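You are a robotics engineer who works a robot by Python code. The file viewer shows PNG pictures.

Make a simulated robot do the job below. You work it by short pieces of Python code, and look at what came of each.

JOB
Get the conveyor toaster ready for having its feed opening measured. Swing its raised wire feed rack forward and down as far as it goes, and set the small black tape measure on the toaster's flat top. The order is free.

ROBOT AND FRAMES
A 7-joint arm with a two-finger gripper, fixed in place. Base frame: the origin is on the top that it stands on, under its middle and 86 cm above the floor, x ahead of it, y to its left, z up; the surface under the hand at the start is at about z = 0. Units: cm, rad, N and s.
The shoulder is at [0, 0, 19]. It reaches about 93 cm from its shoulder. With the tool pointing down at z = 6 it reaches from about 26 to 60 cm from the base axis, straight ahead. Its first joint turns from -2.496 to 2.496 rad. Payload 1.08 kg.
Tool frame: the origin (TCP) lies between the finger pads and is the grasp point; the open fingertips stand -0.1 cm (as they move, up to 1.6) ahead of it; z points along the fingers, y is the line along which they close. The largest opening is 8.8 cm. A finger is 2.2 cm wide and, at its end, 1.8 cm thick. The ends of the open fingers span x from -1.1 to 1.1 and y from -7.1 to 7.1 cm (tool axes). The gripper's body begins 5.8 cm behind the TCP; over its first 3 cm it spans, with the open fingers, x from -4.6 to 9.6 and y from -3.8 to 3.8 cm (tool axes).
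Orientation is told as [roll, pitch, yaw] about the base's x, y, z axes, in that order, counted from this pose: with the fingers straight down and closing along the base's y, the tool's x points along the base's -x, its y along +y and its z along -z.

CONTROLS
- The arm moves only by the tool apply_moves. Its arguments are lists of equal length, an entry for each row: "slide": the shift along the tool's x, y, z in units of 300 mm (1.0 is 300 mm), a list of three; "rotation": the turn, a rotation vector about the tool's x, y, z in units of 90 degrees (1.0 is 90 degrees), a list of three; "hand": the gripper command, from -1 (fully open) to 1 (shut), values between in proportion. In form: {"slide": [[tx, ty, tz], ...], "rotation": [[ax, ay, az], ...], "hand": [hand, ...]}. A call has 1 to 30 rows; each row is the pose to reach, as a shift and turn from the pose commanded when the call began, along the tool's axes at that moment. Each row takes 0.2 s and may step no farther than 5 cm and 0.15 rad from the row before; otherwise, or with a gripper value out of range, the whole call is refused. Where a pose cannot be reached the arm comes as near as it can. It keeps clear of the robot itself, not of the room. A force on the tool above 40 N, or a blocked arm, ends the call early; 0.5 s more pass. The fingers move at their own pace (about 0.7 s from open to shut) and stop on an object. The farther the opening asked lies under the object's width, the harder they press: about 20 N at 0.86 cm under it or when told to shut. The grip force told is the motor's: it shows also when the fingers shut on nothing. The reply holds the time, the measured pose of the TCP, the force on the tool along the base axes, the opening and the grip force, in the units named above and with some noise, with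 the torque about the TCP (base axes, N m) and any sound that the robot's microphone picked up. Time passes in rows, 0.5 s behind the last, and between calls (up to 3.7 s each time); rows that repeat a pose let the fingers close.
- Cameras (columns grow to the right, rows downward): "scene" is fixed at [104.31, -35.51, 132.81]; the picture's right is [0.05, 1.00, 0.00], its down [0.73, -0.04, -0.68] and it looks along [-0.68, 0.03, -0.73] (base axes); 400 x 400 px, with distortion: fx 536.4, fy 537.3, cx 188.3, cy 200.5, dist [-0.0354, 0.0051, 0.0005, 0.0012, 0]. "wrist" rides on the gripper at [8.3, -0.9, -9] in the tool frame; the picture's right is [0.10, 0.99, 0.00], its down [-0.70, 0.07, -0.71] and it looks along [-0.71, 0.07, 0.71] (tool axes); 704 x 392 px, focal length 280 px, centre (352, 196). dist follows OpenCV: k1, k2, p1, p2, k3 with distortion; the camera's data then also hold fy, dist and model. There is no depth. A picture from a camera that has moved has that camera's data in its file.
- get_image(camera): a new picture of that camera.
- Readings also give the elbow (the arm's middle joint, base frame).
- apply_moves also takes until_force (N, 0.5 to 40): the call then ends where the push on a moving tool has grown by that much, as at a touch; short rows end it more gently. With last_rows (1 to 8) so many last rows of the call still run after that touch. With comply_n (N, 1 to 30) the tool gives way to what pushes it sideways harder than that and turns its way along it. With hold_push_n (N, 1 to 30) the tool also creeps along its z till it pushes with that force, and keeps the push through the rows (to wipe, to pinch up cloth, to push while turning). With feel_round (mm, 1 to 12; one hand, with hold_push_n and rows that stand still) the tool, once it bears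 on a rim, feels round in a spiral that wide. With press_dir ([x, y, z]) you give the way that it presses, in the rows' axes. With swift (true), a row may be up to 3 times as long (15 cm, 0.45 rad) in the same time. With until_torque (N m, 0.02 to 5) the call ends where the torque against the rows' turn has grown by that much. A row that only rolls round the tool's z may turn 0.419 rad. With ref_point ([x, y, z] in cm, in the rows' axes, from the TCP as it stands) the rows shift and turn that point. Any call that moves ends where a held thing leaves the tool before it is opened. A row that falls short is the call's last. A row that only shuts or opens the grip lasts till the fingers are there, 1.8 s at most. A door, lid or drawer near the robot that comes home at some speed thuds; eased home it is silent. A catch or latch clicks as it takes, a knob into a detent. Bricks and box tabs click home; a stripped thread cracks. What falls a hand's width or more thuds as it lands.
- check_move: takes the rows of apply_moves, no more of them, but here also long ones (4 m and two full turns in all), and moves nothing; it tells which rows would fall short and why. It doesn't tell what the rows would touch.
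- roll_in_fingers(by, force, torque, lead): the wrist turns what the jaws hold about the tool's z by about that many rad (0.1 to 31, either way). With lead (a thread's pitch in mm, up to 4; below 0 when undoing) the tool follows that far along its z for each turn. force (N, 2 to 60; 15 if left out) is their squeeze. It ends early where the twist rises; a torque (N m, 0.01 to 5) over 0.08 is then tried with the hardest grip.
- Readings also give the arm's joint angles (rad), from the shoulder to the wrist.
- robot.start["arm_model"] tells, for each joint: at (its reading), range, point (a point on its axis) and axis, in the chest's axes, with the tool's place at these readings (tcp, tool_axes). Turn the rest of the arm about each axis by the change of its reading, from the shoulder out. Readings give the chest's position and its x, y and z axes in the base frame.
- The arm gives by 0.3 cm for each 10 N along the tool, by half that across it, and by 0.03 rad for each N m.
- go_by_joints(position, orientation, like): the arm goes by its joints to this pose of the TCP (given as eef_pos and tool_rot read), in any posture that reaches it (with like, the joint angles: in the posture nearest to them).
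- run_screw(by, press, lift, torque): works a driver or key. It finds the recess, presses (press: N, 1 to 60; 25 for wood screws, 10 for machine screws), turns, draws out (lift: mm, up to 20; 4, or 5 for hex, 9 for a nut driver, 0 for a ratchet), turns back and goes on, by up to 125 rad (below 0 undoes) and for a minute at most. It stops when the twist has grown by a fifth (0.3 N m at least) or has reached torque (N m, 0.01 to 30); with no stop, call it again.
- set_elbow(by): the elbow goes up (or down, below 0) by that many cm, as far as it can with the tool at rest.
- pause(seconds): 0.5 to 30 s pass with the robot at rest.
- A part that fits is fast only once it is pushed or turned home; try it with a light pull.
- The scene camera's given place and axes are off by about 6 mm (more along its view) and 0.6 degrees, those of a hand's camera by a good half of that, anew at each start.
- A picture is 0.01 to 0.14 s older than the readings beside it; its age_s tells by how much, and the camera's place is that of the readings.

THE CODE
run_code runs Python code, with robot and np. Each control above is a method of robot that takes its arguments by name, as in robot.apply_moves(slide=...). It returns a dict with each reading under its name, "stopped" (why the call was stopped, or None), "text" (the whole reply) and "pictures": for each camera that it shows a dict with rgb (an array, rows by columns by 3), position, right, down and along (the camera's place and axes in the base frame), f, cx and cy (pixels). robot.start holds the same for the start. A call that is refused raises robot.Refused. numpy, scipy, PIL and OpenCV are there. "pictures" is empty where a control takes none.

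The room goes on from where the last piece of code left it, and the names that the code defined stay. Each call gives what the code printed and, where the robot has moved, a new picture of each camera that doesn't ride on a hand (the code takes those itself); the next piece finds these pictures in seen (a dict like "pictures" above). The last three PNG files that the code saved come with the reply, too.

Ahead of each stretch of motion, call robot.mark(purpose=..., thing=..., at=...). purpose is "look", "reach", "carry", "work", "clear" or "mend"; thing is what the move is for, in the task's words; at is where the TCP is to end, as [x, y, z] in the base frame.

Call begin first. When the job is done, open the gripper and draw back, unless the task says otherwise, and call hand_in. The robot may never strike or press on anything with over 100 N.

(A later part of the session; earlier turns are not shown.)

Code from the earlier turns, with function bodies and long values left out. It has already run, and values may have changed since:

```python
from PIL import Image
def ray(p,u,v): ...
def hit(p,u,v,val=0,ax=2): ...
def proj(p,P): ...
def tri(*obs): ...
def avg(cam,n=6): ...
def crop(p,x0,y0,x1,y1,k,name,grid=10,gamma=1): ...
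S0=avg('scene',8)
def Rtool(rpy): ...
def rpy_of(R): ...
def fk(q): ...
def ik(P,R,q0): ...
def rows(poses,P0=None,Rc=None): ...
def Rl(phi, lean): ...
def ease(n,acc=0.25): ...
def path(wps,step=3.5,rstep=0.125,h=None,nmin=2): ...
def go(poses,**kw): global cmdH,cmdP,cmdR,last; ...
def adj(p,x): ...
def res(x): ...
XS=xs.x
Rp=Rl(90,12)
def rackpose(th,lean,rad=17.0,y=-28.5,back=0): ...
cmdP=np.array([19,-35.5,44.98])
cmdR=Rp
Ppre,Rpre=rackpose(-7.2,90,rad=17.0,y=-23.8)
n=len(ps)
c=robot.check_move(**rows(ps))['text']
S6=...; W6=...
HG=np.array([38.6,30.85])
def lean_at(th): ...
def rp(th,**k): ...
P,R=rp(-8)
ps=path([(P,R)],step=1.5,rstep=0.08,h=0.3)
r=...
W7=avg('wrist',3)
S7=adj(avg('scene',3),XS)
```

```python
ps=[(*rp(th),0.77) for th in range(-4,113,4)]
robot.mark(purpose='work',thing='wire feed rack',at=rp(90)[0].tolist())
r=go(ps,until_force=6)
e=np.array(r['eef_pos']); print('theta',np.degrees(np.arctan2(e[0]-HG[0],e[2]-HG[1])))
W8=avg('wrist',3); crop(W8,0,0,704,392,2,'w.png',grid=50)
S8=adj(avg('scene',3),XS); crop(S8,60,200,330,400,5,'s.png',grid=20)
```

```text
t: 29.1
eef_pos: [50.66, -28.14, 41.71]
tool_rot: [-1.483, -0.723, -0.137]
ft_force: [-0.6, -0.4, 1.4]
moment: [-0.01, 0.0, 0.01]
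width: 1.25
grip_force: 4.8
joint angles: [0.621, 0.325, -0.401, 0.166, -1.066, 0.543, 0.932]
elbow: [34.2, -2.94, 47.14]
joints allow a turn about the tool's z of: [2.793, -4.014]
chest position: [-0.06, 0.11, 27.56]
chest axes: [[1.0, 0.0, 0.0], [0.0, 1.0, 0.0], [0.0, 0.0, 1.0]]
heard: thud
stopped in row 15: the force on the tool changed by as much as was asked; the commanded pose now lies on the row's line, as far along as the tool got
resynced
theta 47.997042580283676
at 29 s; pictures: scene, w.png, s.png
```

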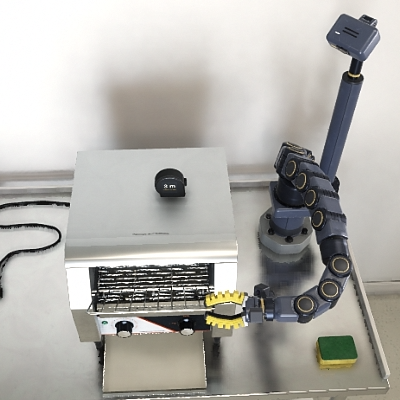

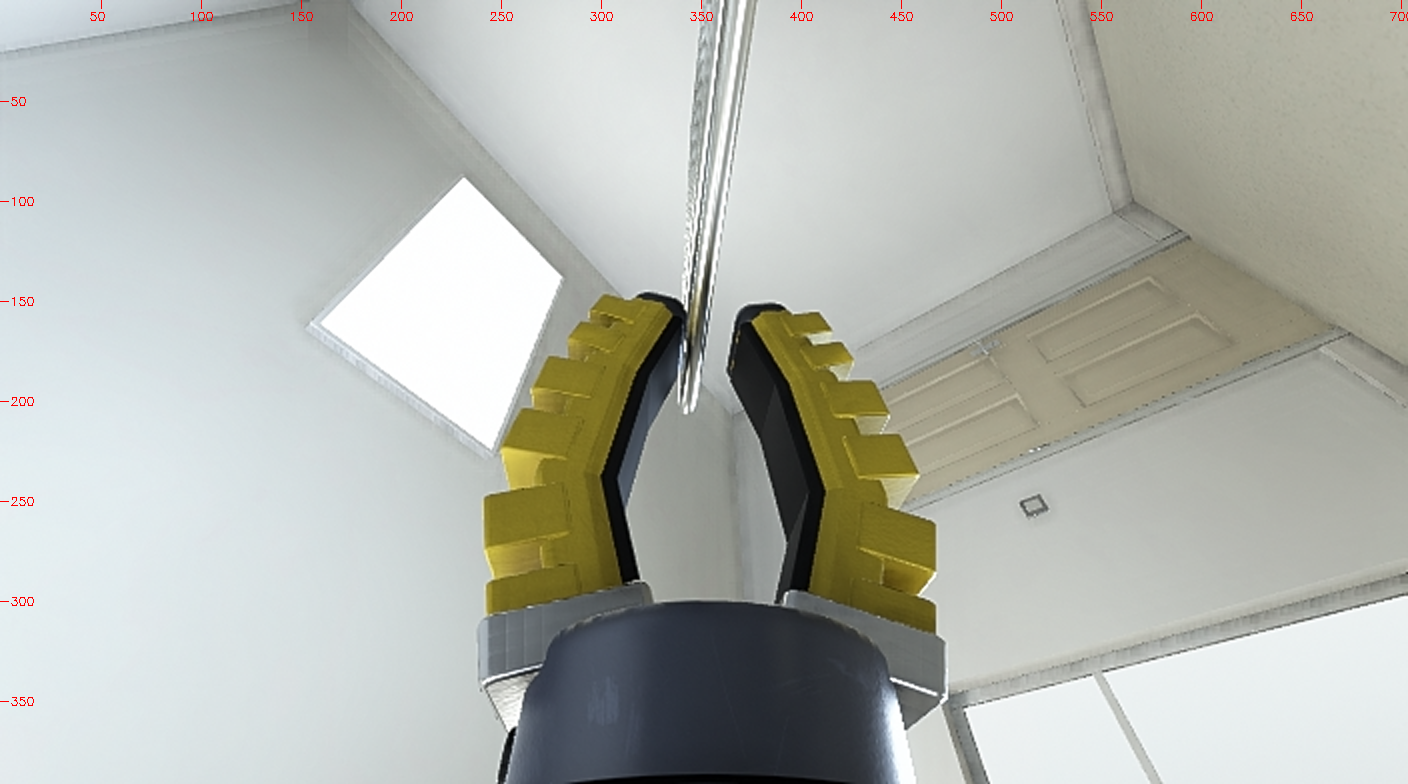

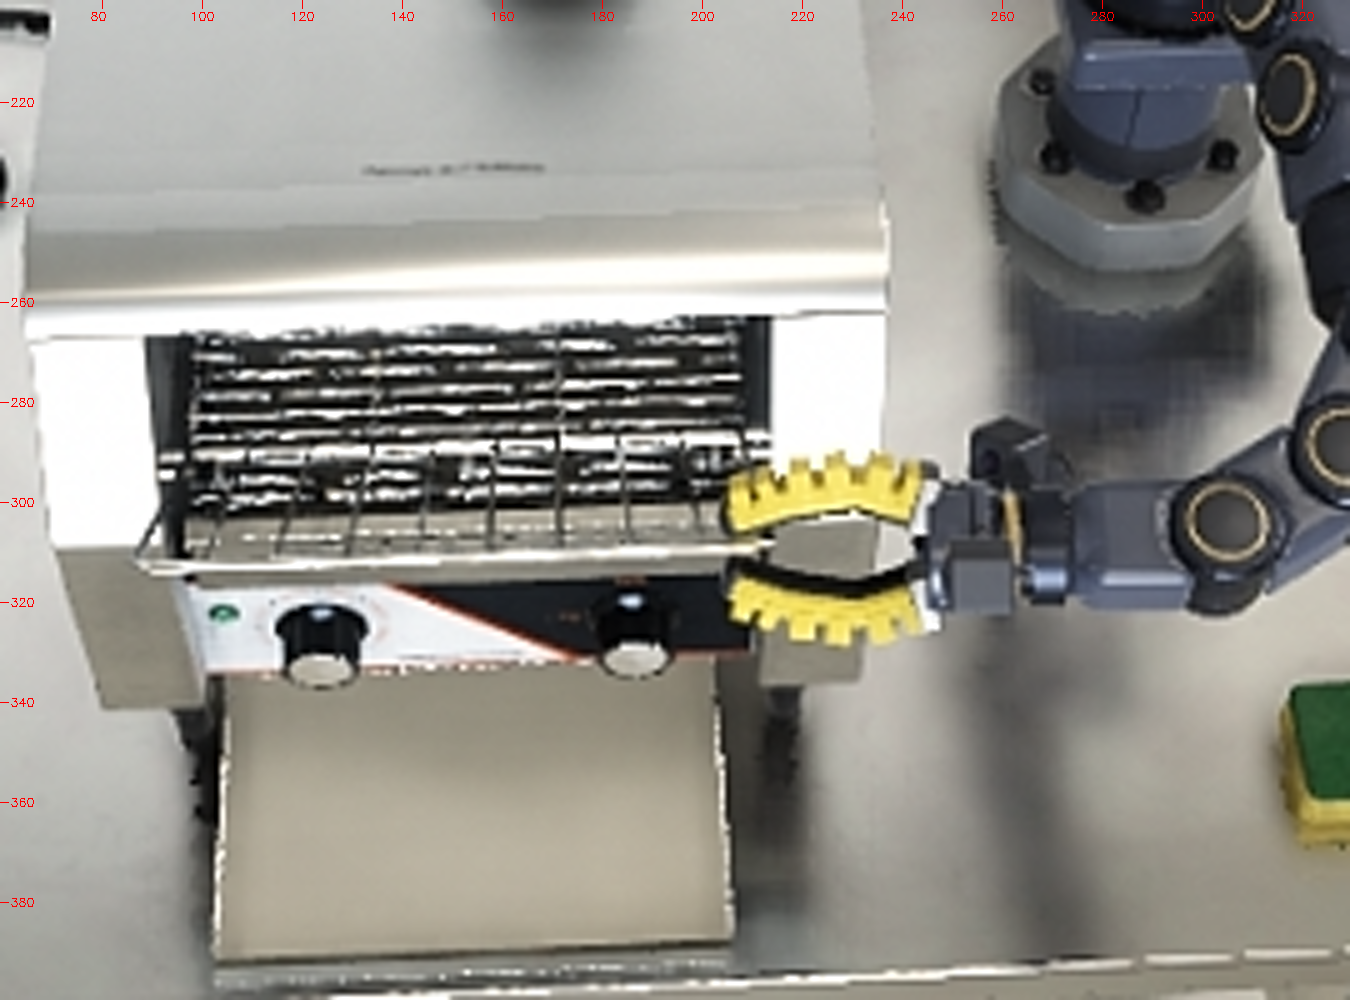

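```python
cmdP,cmdR=rp(48.0)
ps=[(*rp(th),0.77) for th in np.arange(48.5,54.1,0.5)]
robot.mark(purpose='work',thing='wire feed rack',at=rp(49)[0].tolist())
r=go(ps,until_force=7)
e=np.array(r['eef_pos']); print('theta',np.degrees(np.arctan2(e[0]-HG[0],e[2]-HG[1])))
W9=avg('wrist',3); crop(W9,0,0,704,392,2,'w.png',grid=50)
S9=adj(avg('scene',3),XS); crop(S9,60,200,330,400,5,'s.png',grid=20)
```

```text
t: 30.5
eef_pos: [50.63, -28.29, 41.63]
tool_rot: [-1.49, -0.712, -0.134]
ft_force: [-1.6, 0.4, 2.0]
moment: [-0.01, -0.03, 0.0]
width: 1.25
grip_force: 5.4
joint angles: [0.621, 0.328, -0.4, 0.162, -1.08, 0.546, 0.92]
elbow: [34.41, -3.11, 47.04]
joints allow a turn about the tool's z of: [2.793, -4.014]
chest position: [-0.06, 0.11, 27.56]
chest axes: [[1.0, 0.0, 0.0001], [0.0, 1.0, 0.0], [-0.0001, 0.0, 1.0]]
stopped in row 4: the force on the tool changed by as much as was asked; the commanded pose now lies on the row's line, as far along as the tool got
resynced
theta 48.13670143012725
at 30 s; pictures: scene, w.png, s.png
```

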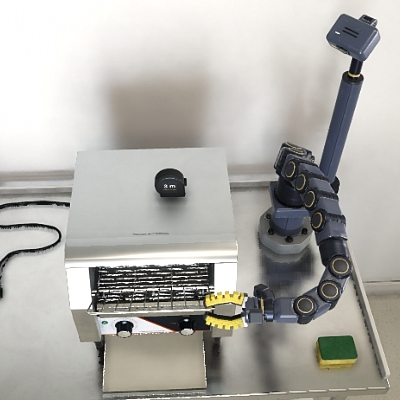

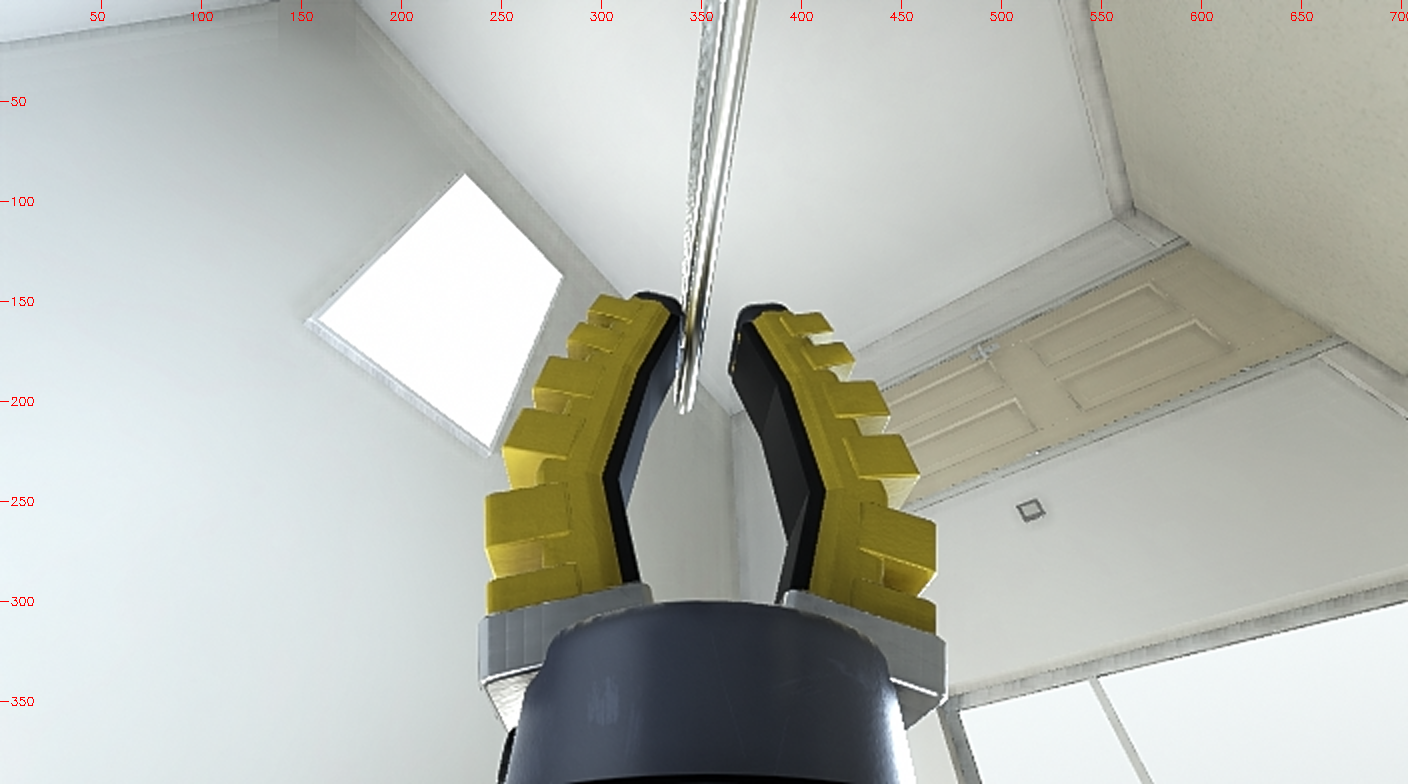

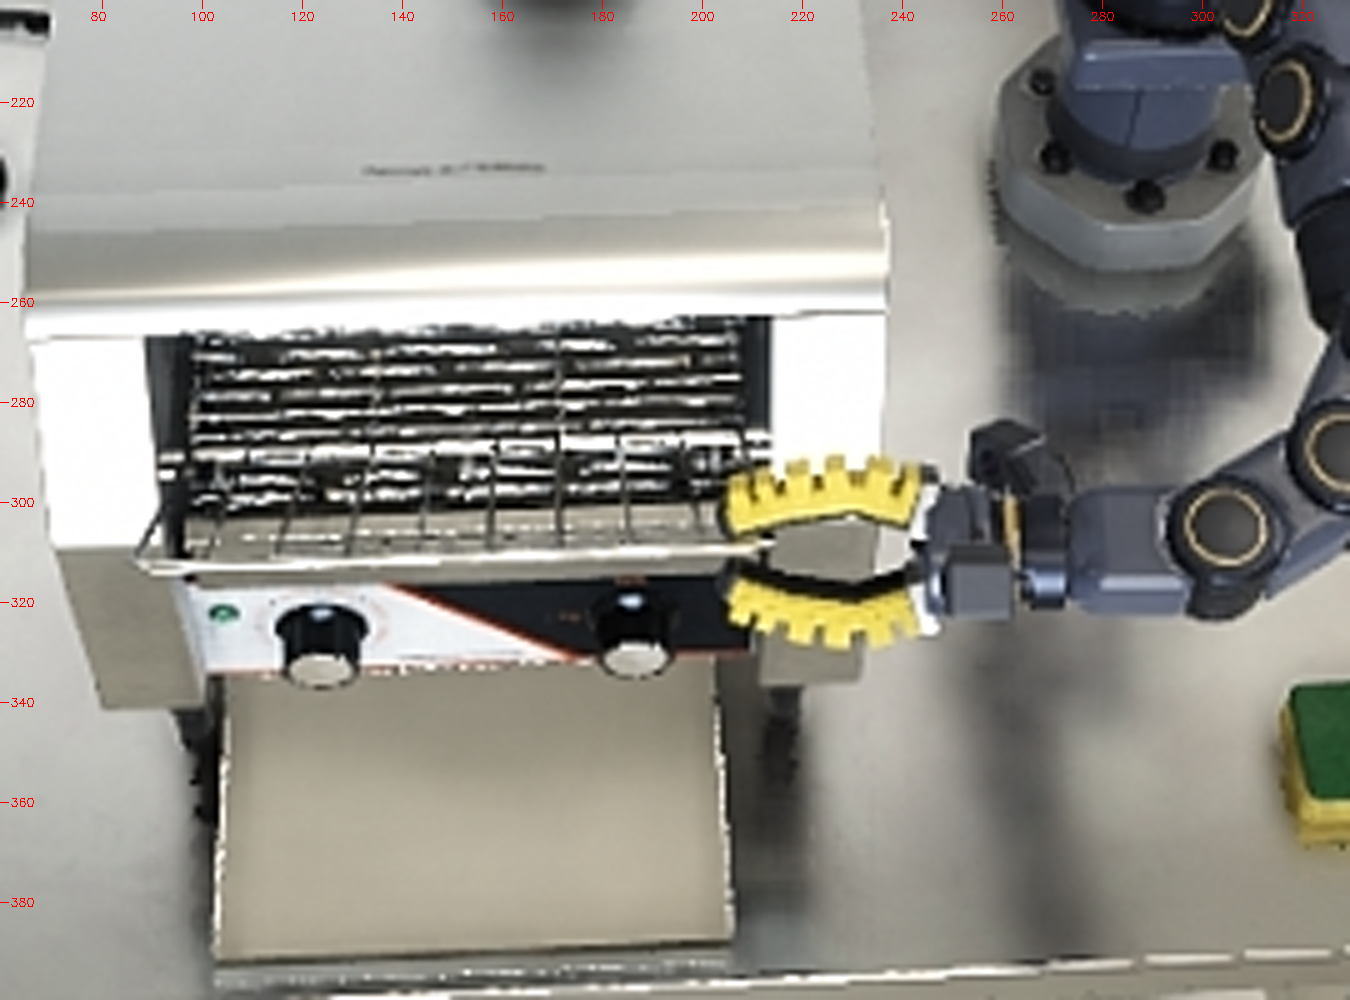

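```python
cmdP,cmdR=rp(48.15)
Pe=np.array([49.0,-15.0,44.0])
ps=path([(cmdP-cmdR[:,2]*5,cmdR),(Pe,cmdR)],step=3.0)
ps=[(cmdP.copy(),cmdR,-1.0)]+[(p,R,-1.0) for p,R,h in ps]
c=robot.check_move(**rows(ps))['text']; print(c)
if c.startswith('every'):
    robot.mark(purpose='clear',thing='wire feed rack',at=Pe.tolist())
    r=go(ps)
    W10=avg('wrist',3); crop(W10,0,0,704,392,2,'w.png',grid=50)
    S10=adj(avg('scene',4),XS); crop(S10,60,200,330,400,5,'s.png',grid=20)
    Image.fromarray(np.hstack([S0['rgb'],S10['rgb']])).resize((1600,800),Image.LANCZOS).save('cmp.png')
```

```text
every row is in reach
t: 33.0
eef_pos: [48.9, -15.03, 44.02]
tool_rot: [-1.493, -0.704, -0.121]
ft_force: [0.4, 0.2, 0.5]
moment: [0.03, 0.0, -0.02]
width: 8.78
grip_force: 0.1
joint angles: [0.407, 0.281, -0.443, 0.182, -0.901, 0.616, 0.911]
elbow: [31.73, 6.82, 48.98]
joints allow a turn about the tool's z of: [2.269, -4.014]
chest position: [-0.06, 0.11, 27.56]
chest axes: [[1.0, 0.0, 0.0], [0.0, 1.0, 0.0], [0.0, 0.0, 1.0]]
at 33 s; pictures: scene, w.png, s.png, cmp.png
```

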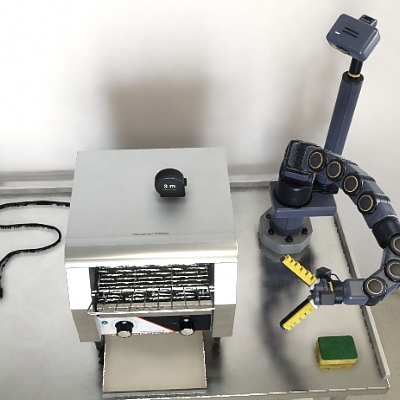

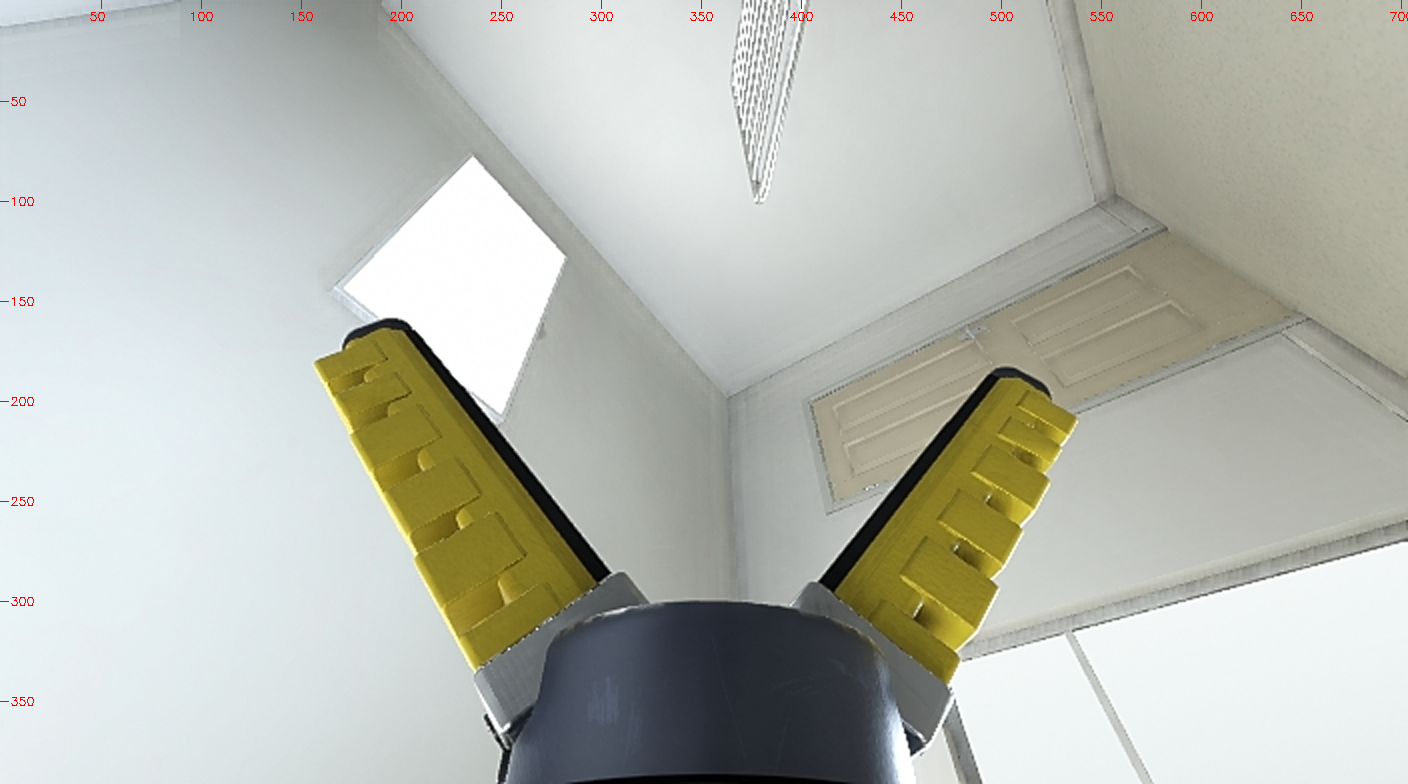

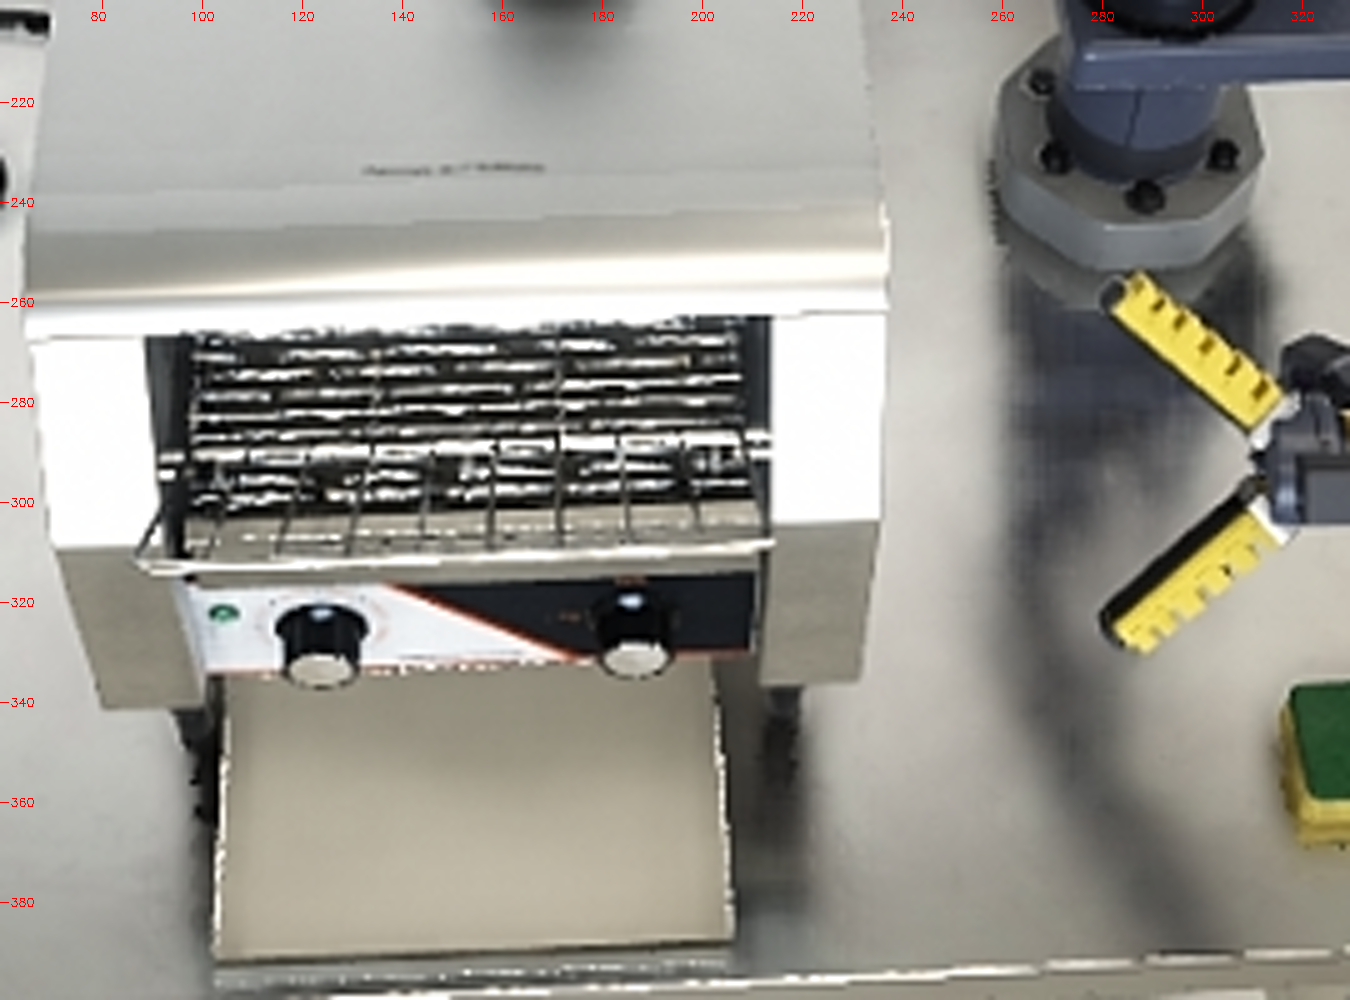

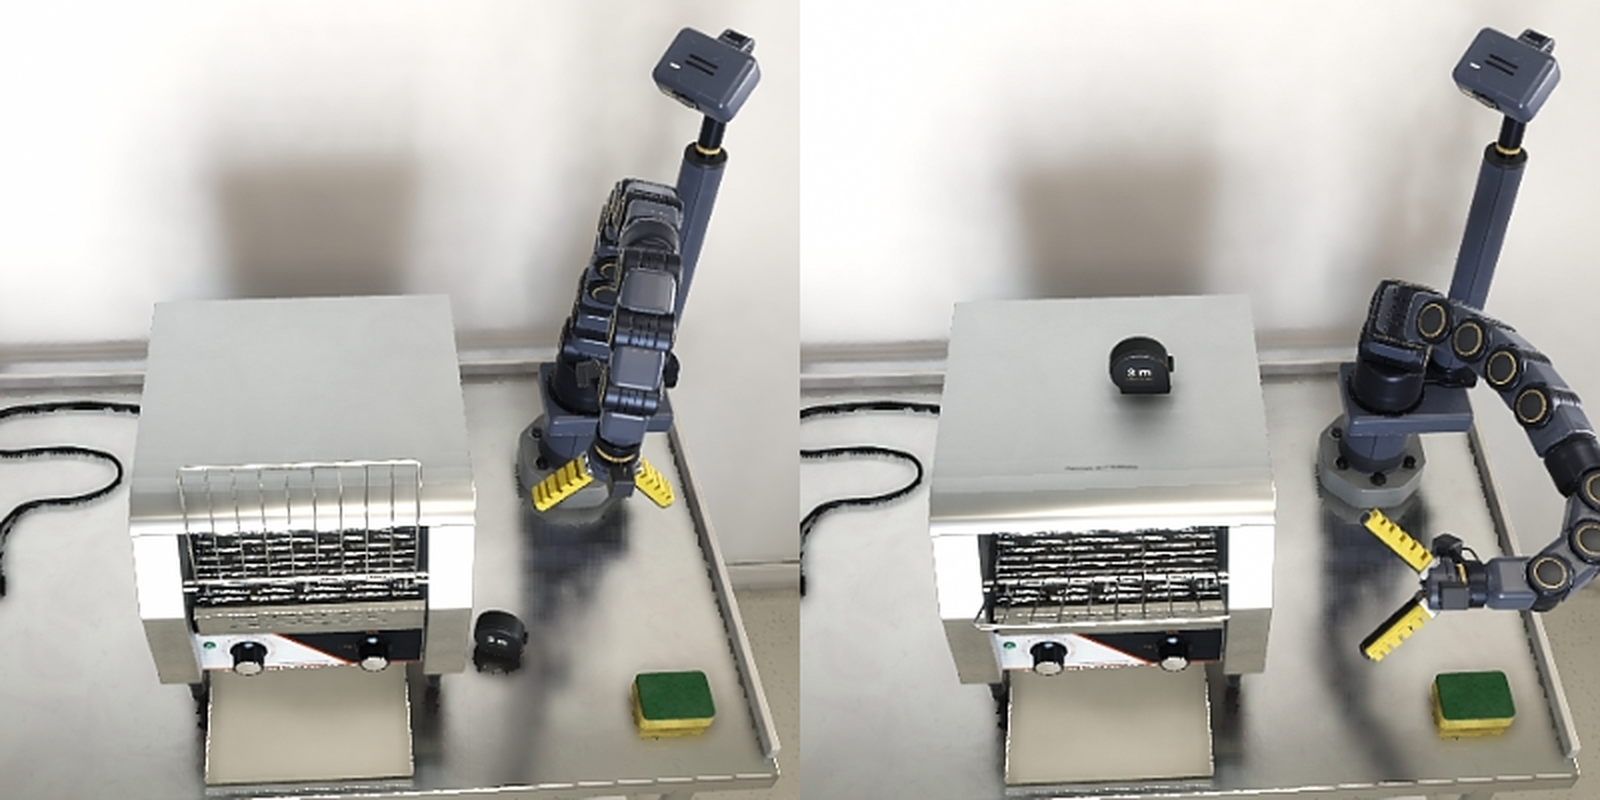

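Request:
hand_in()

```text
Handed in.
```

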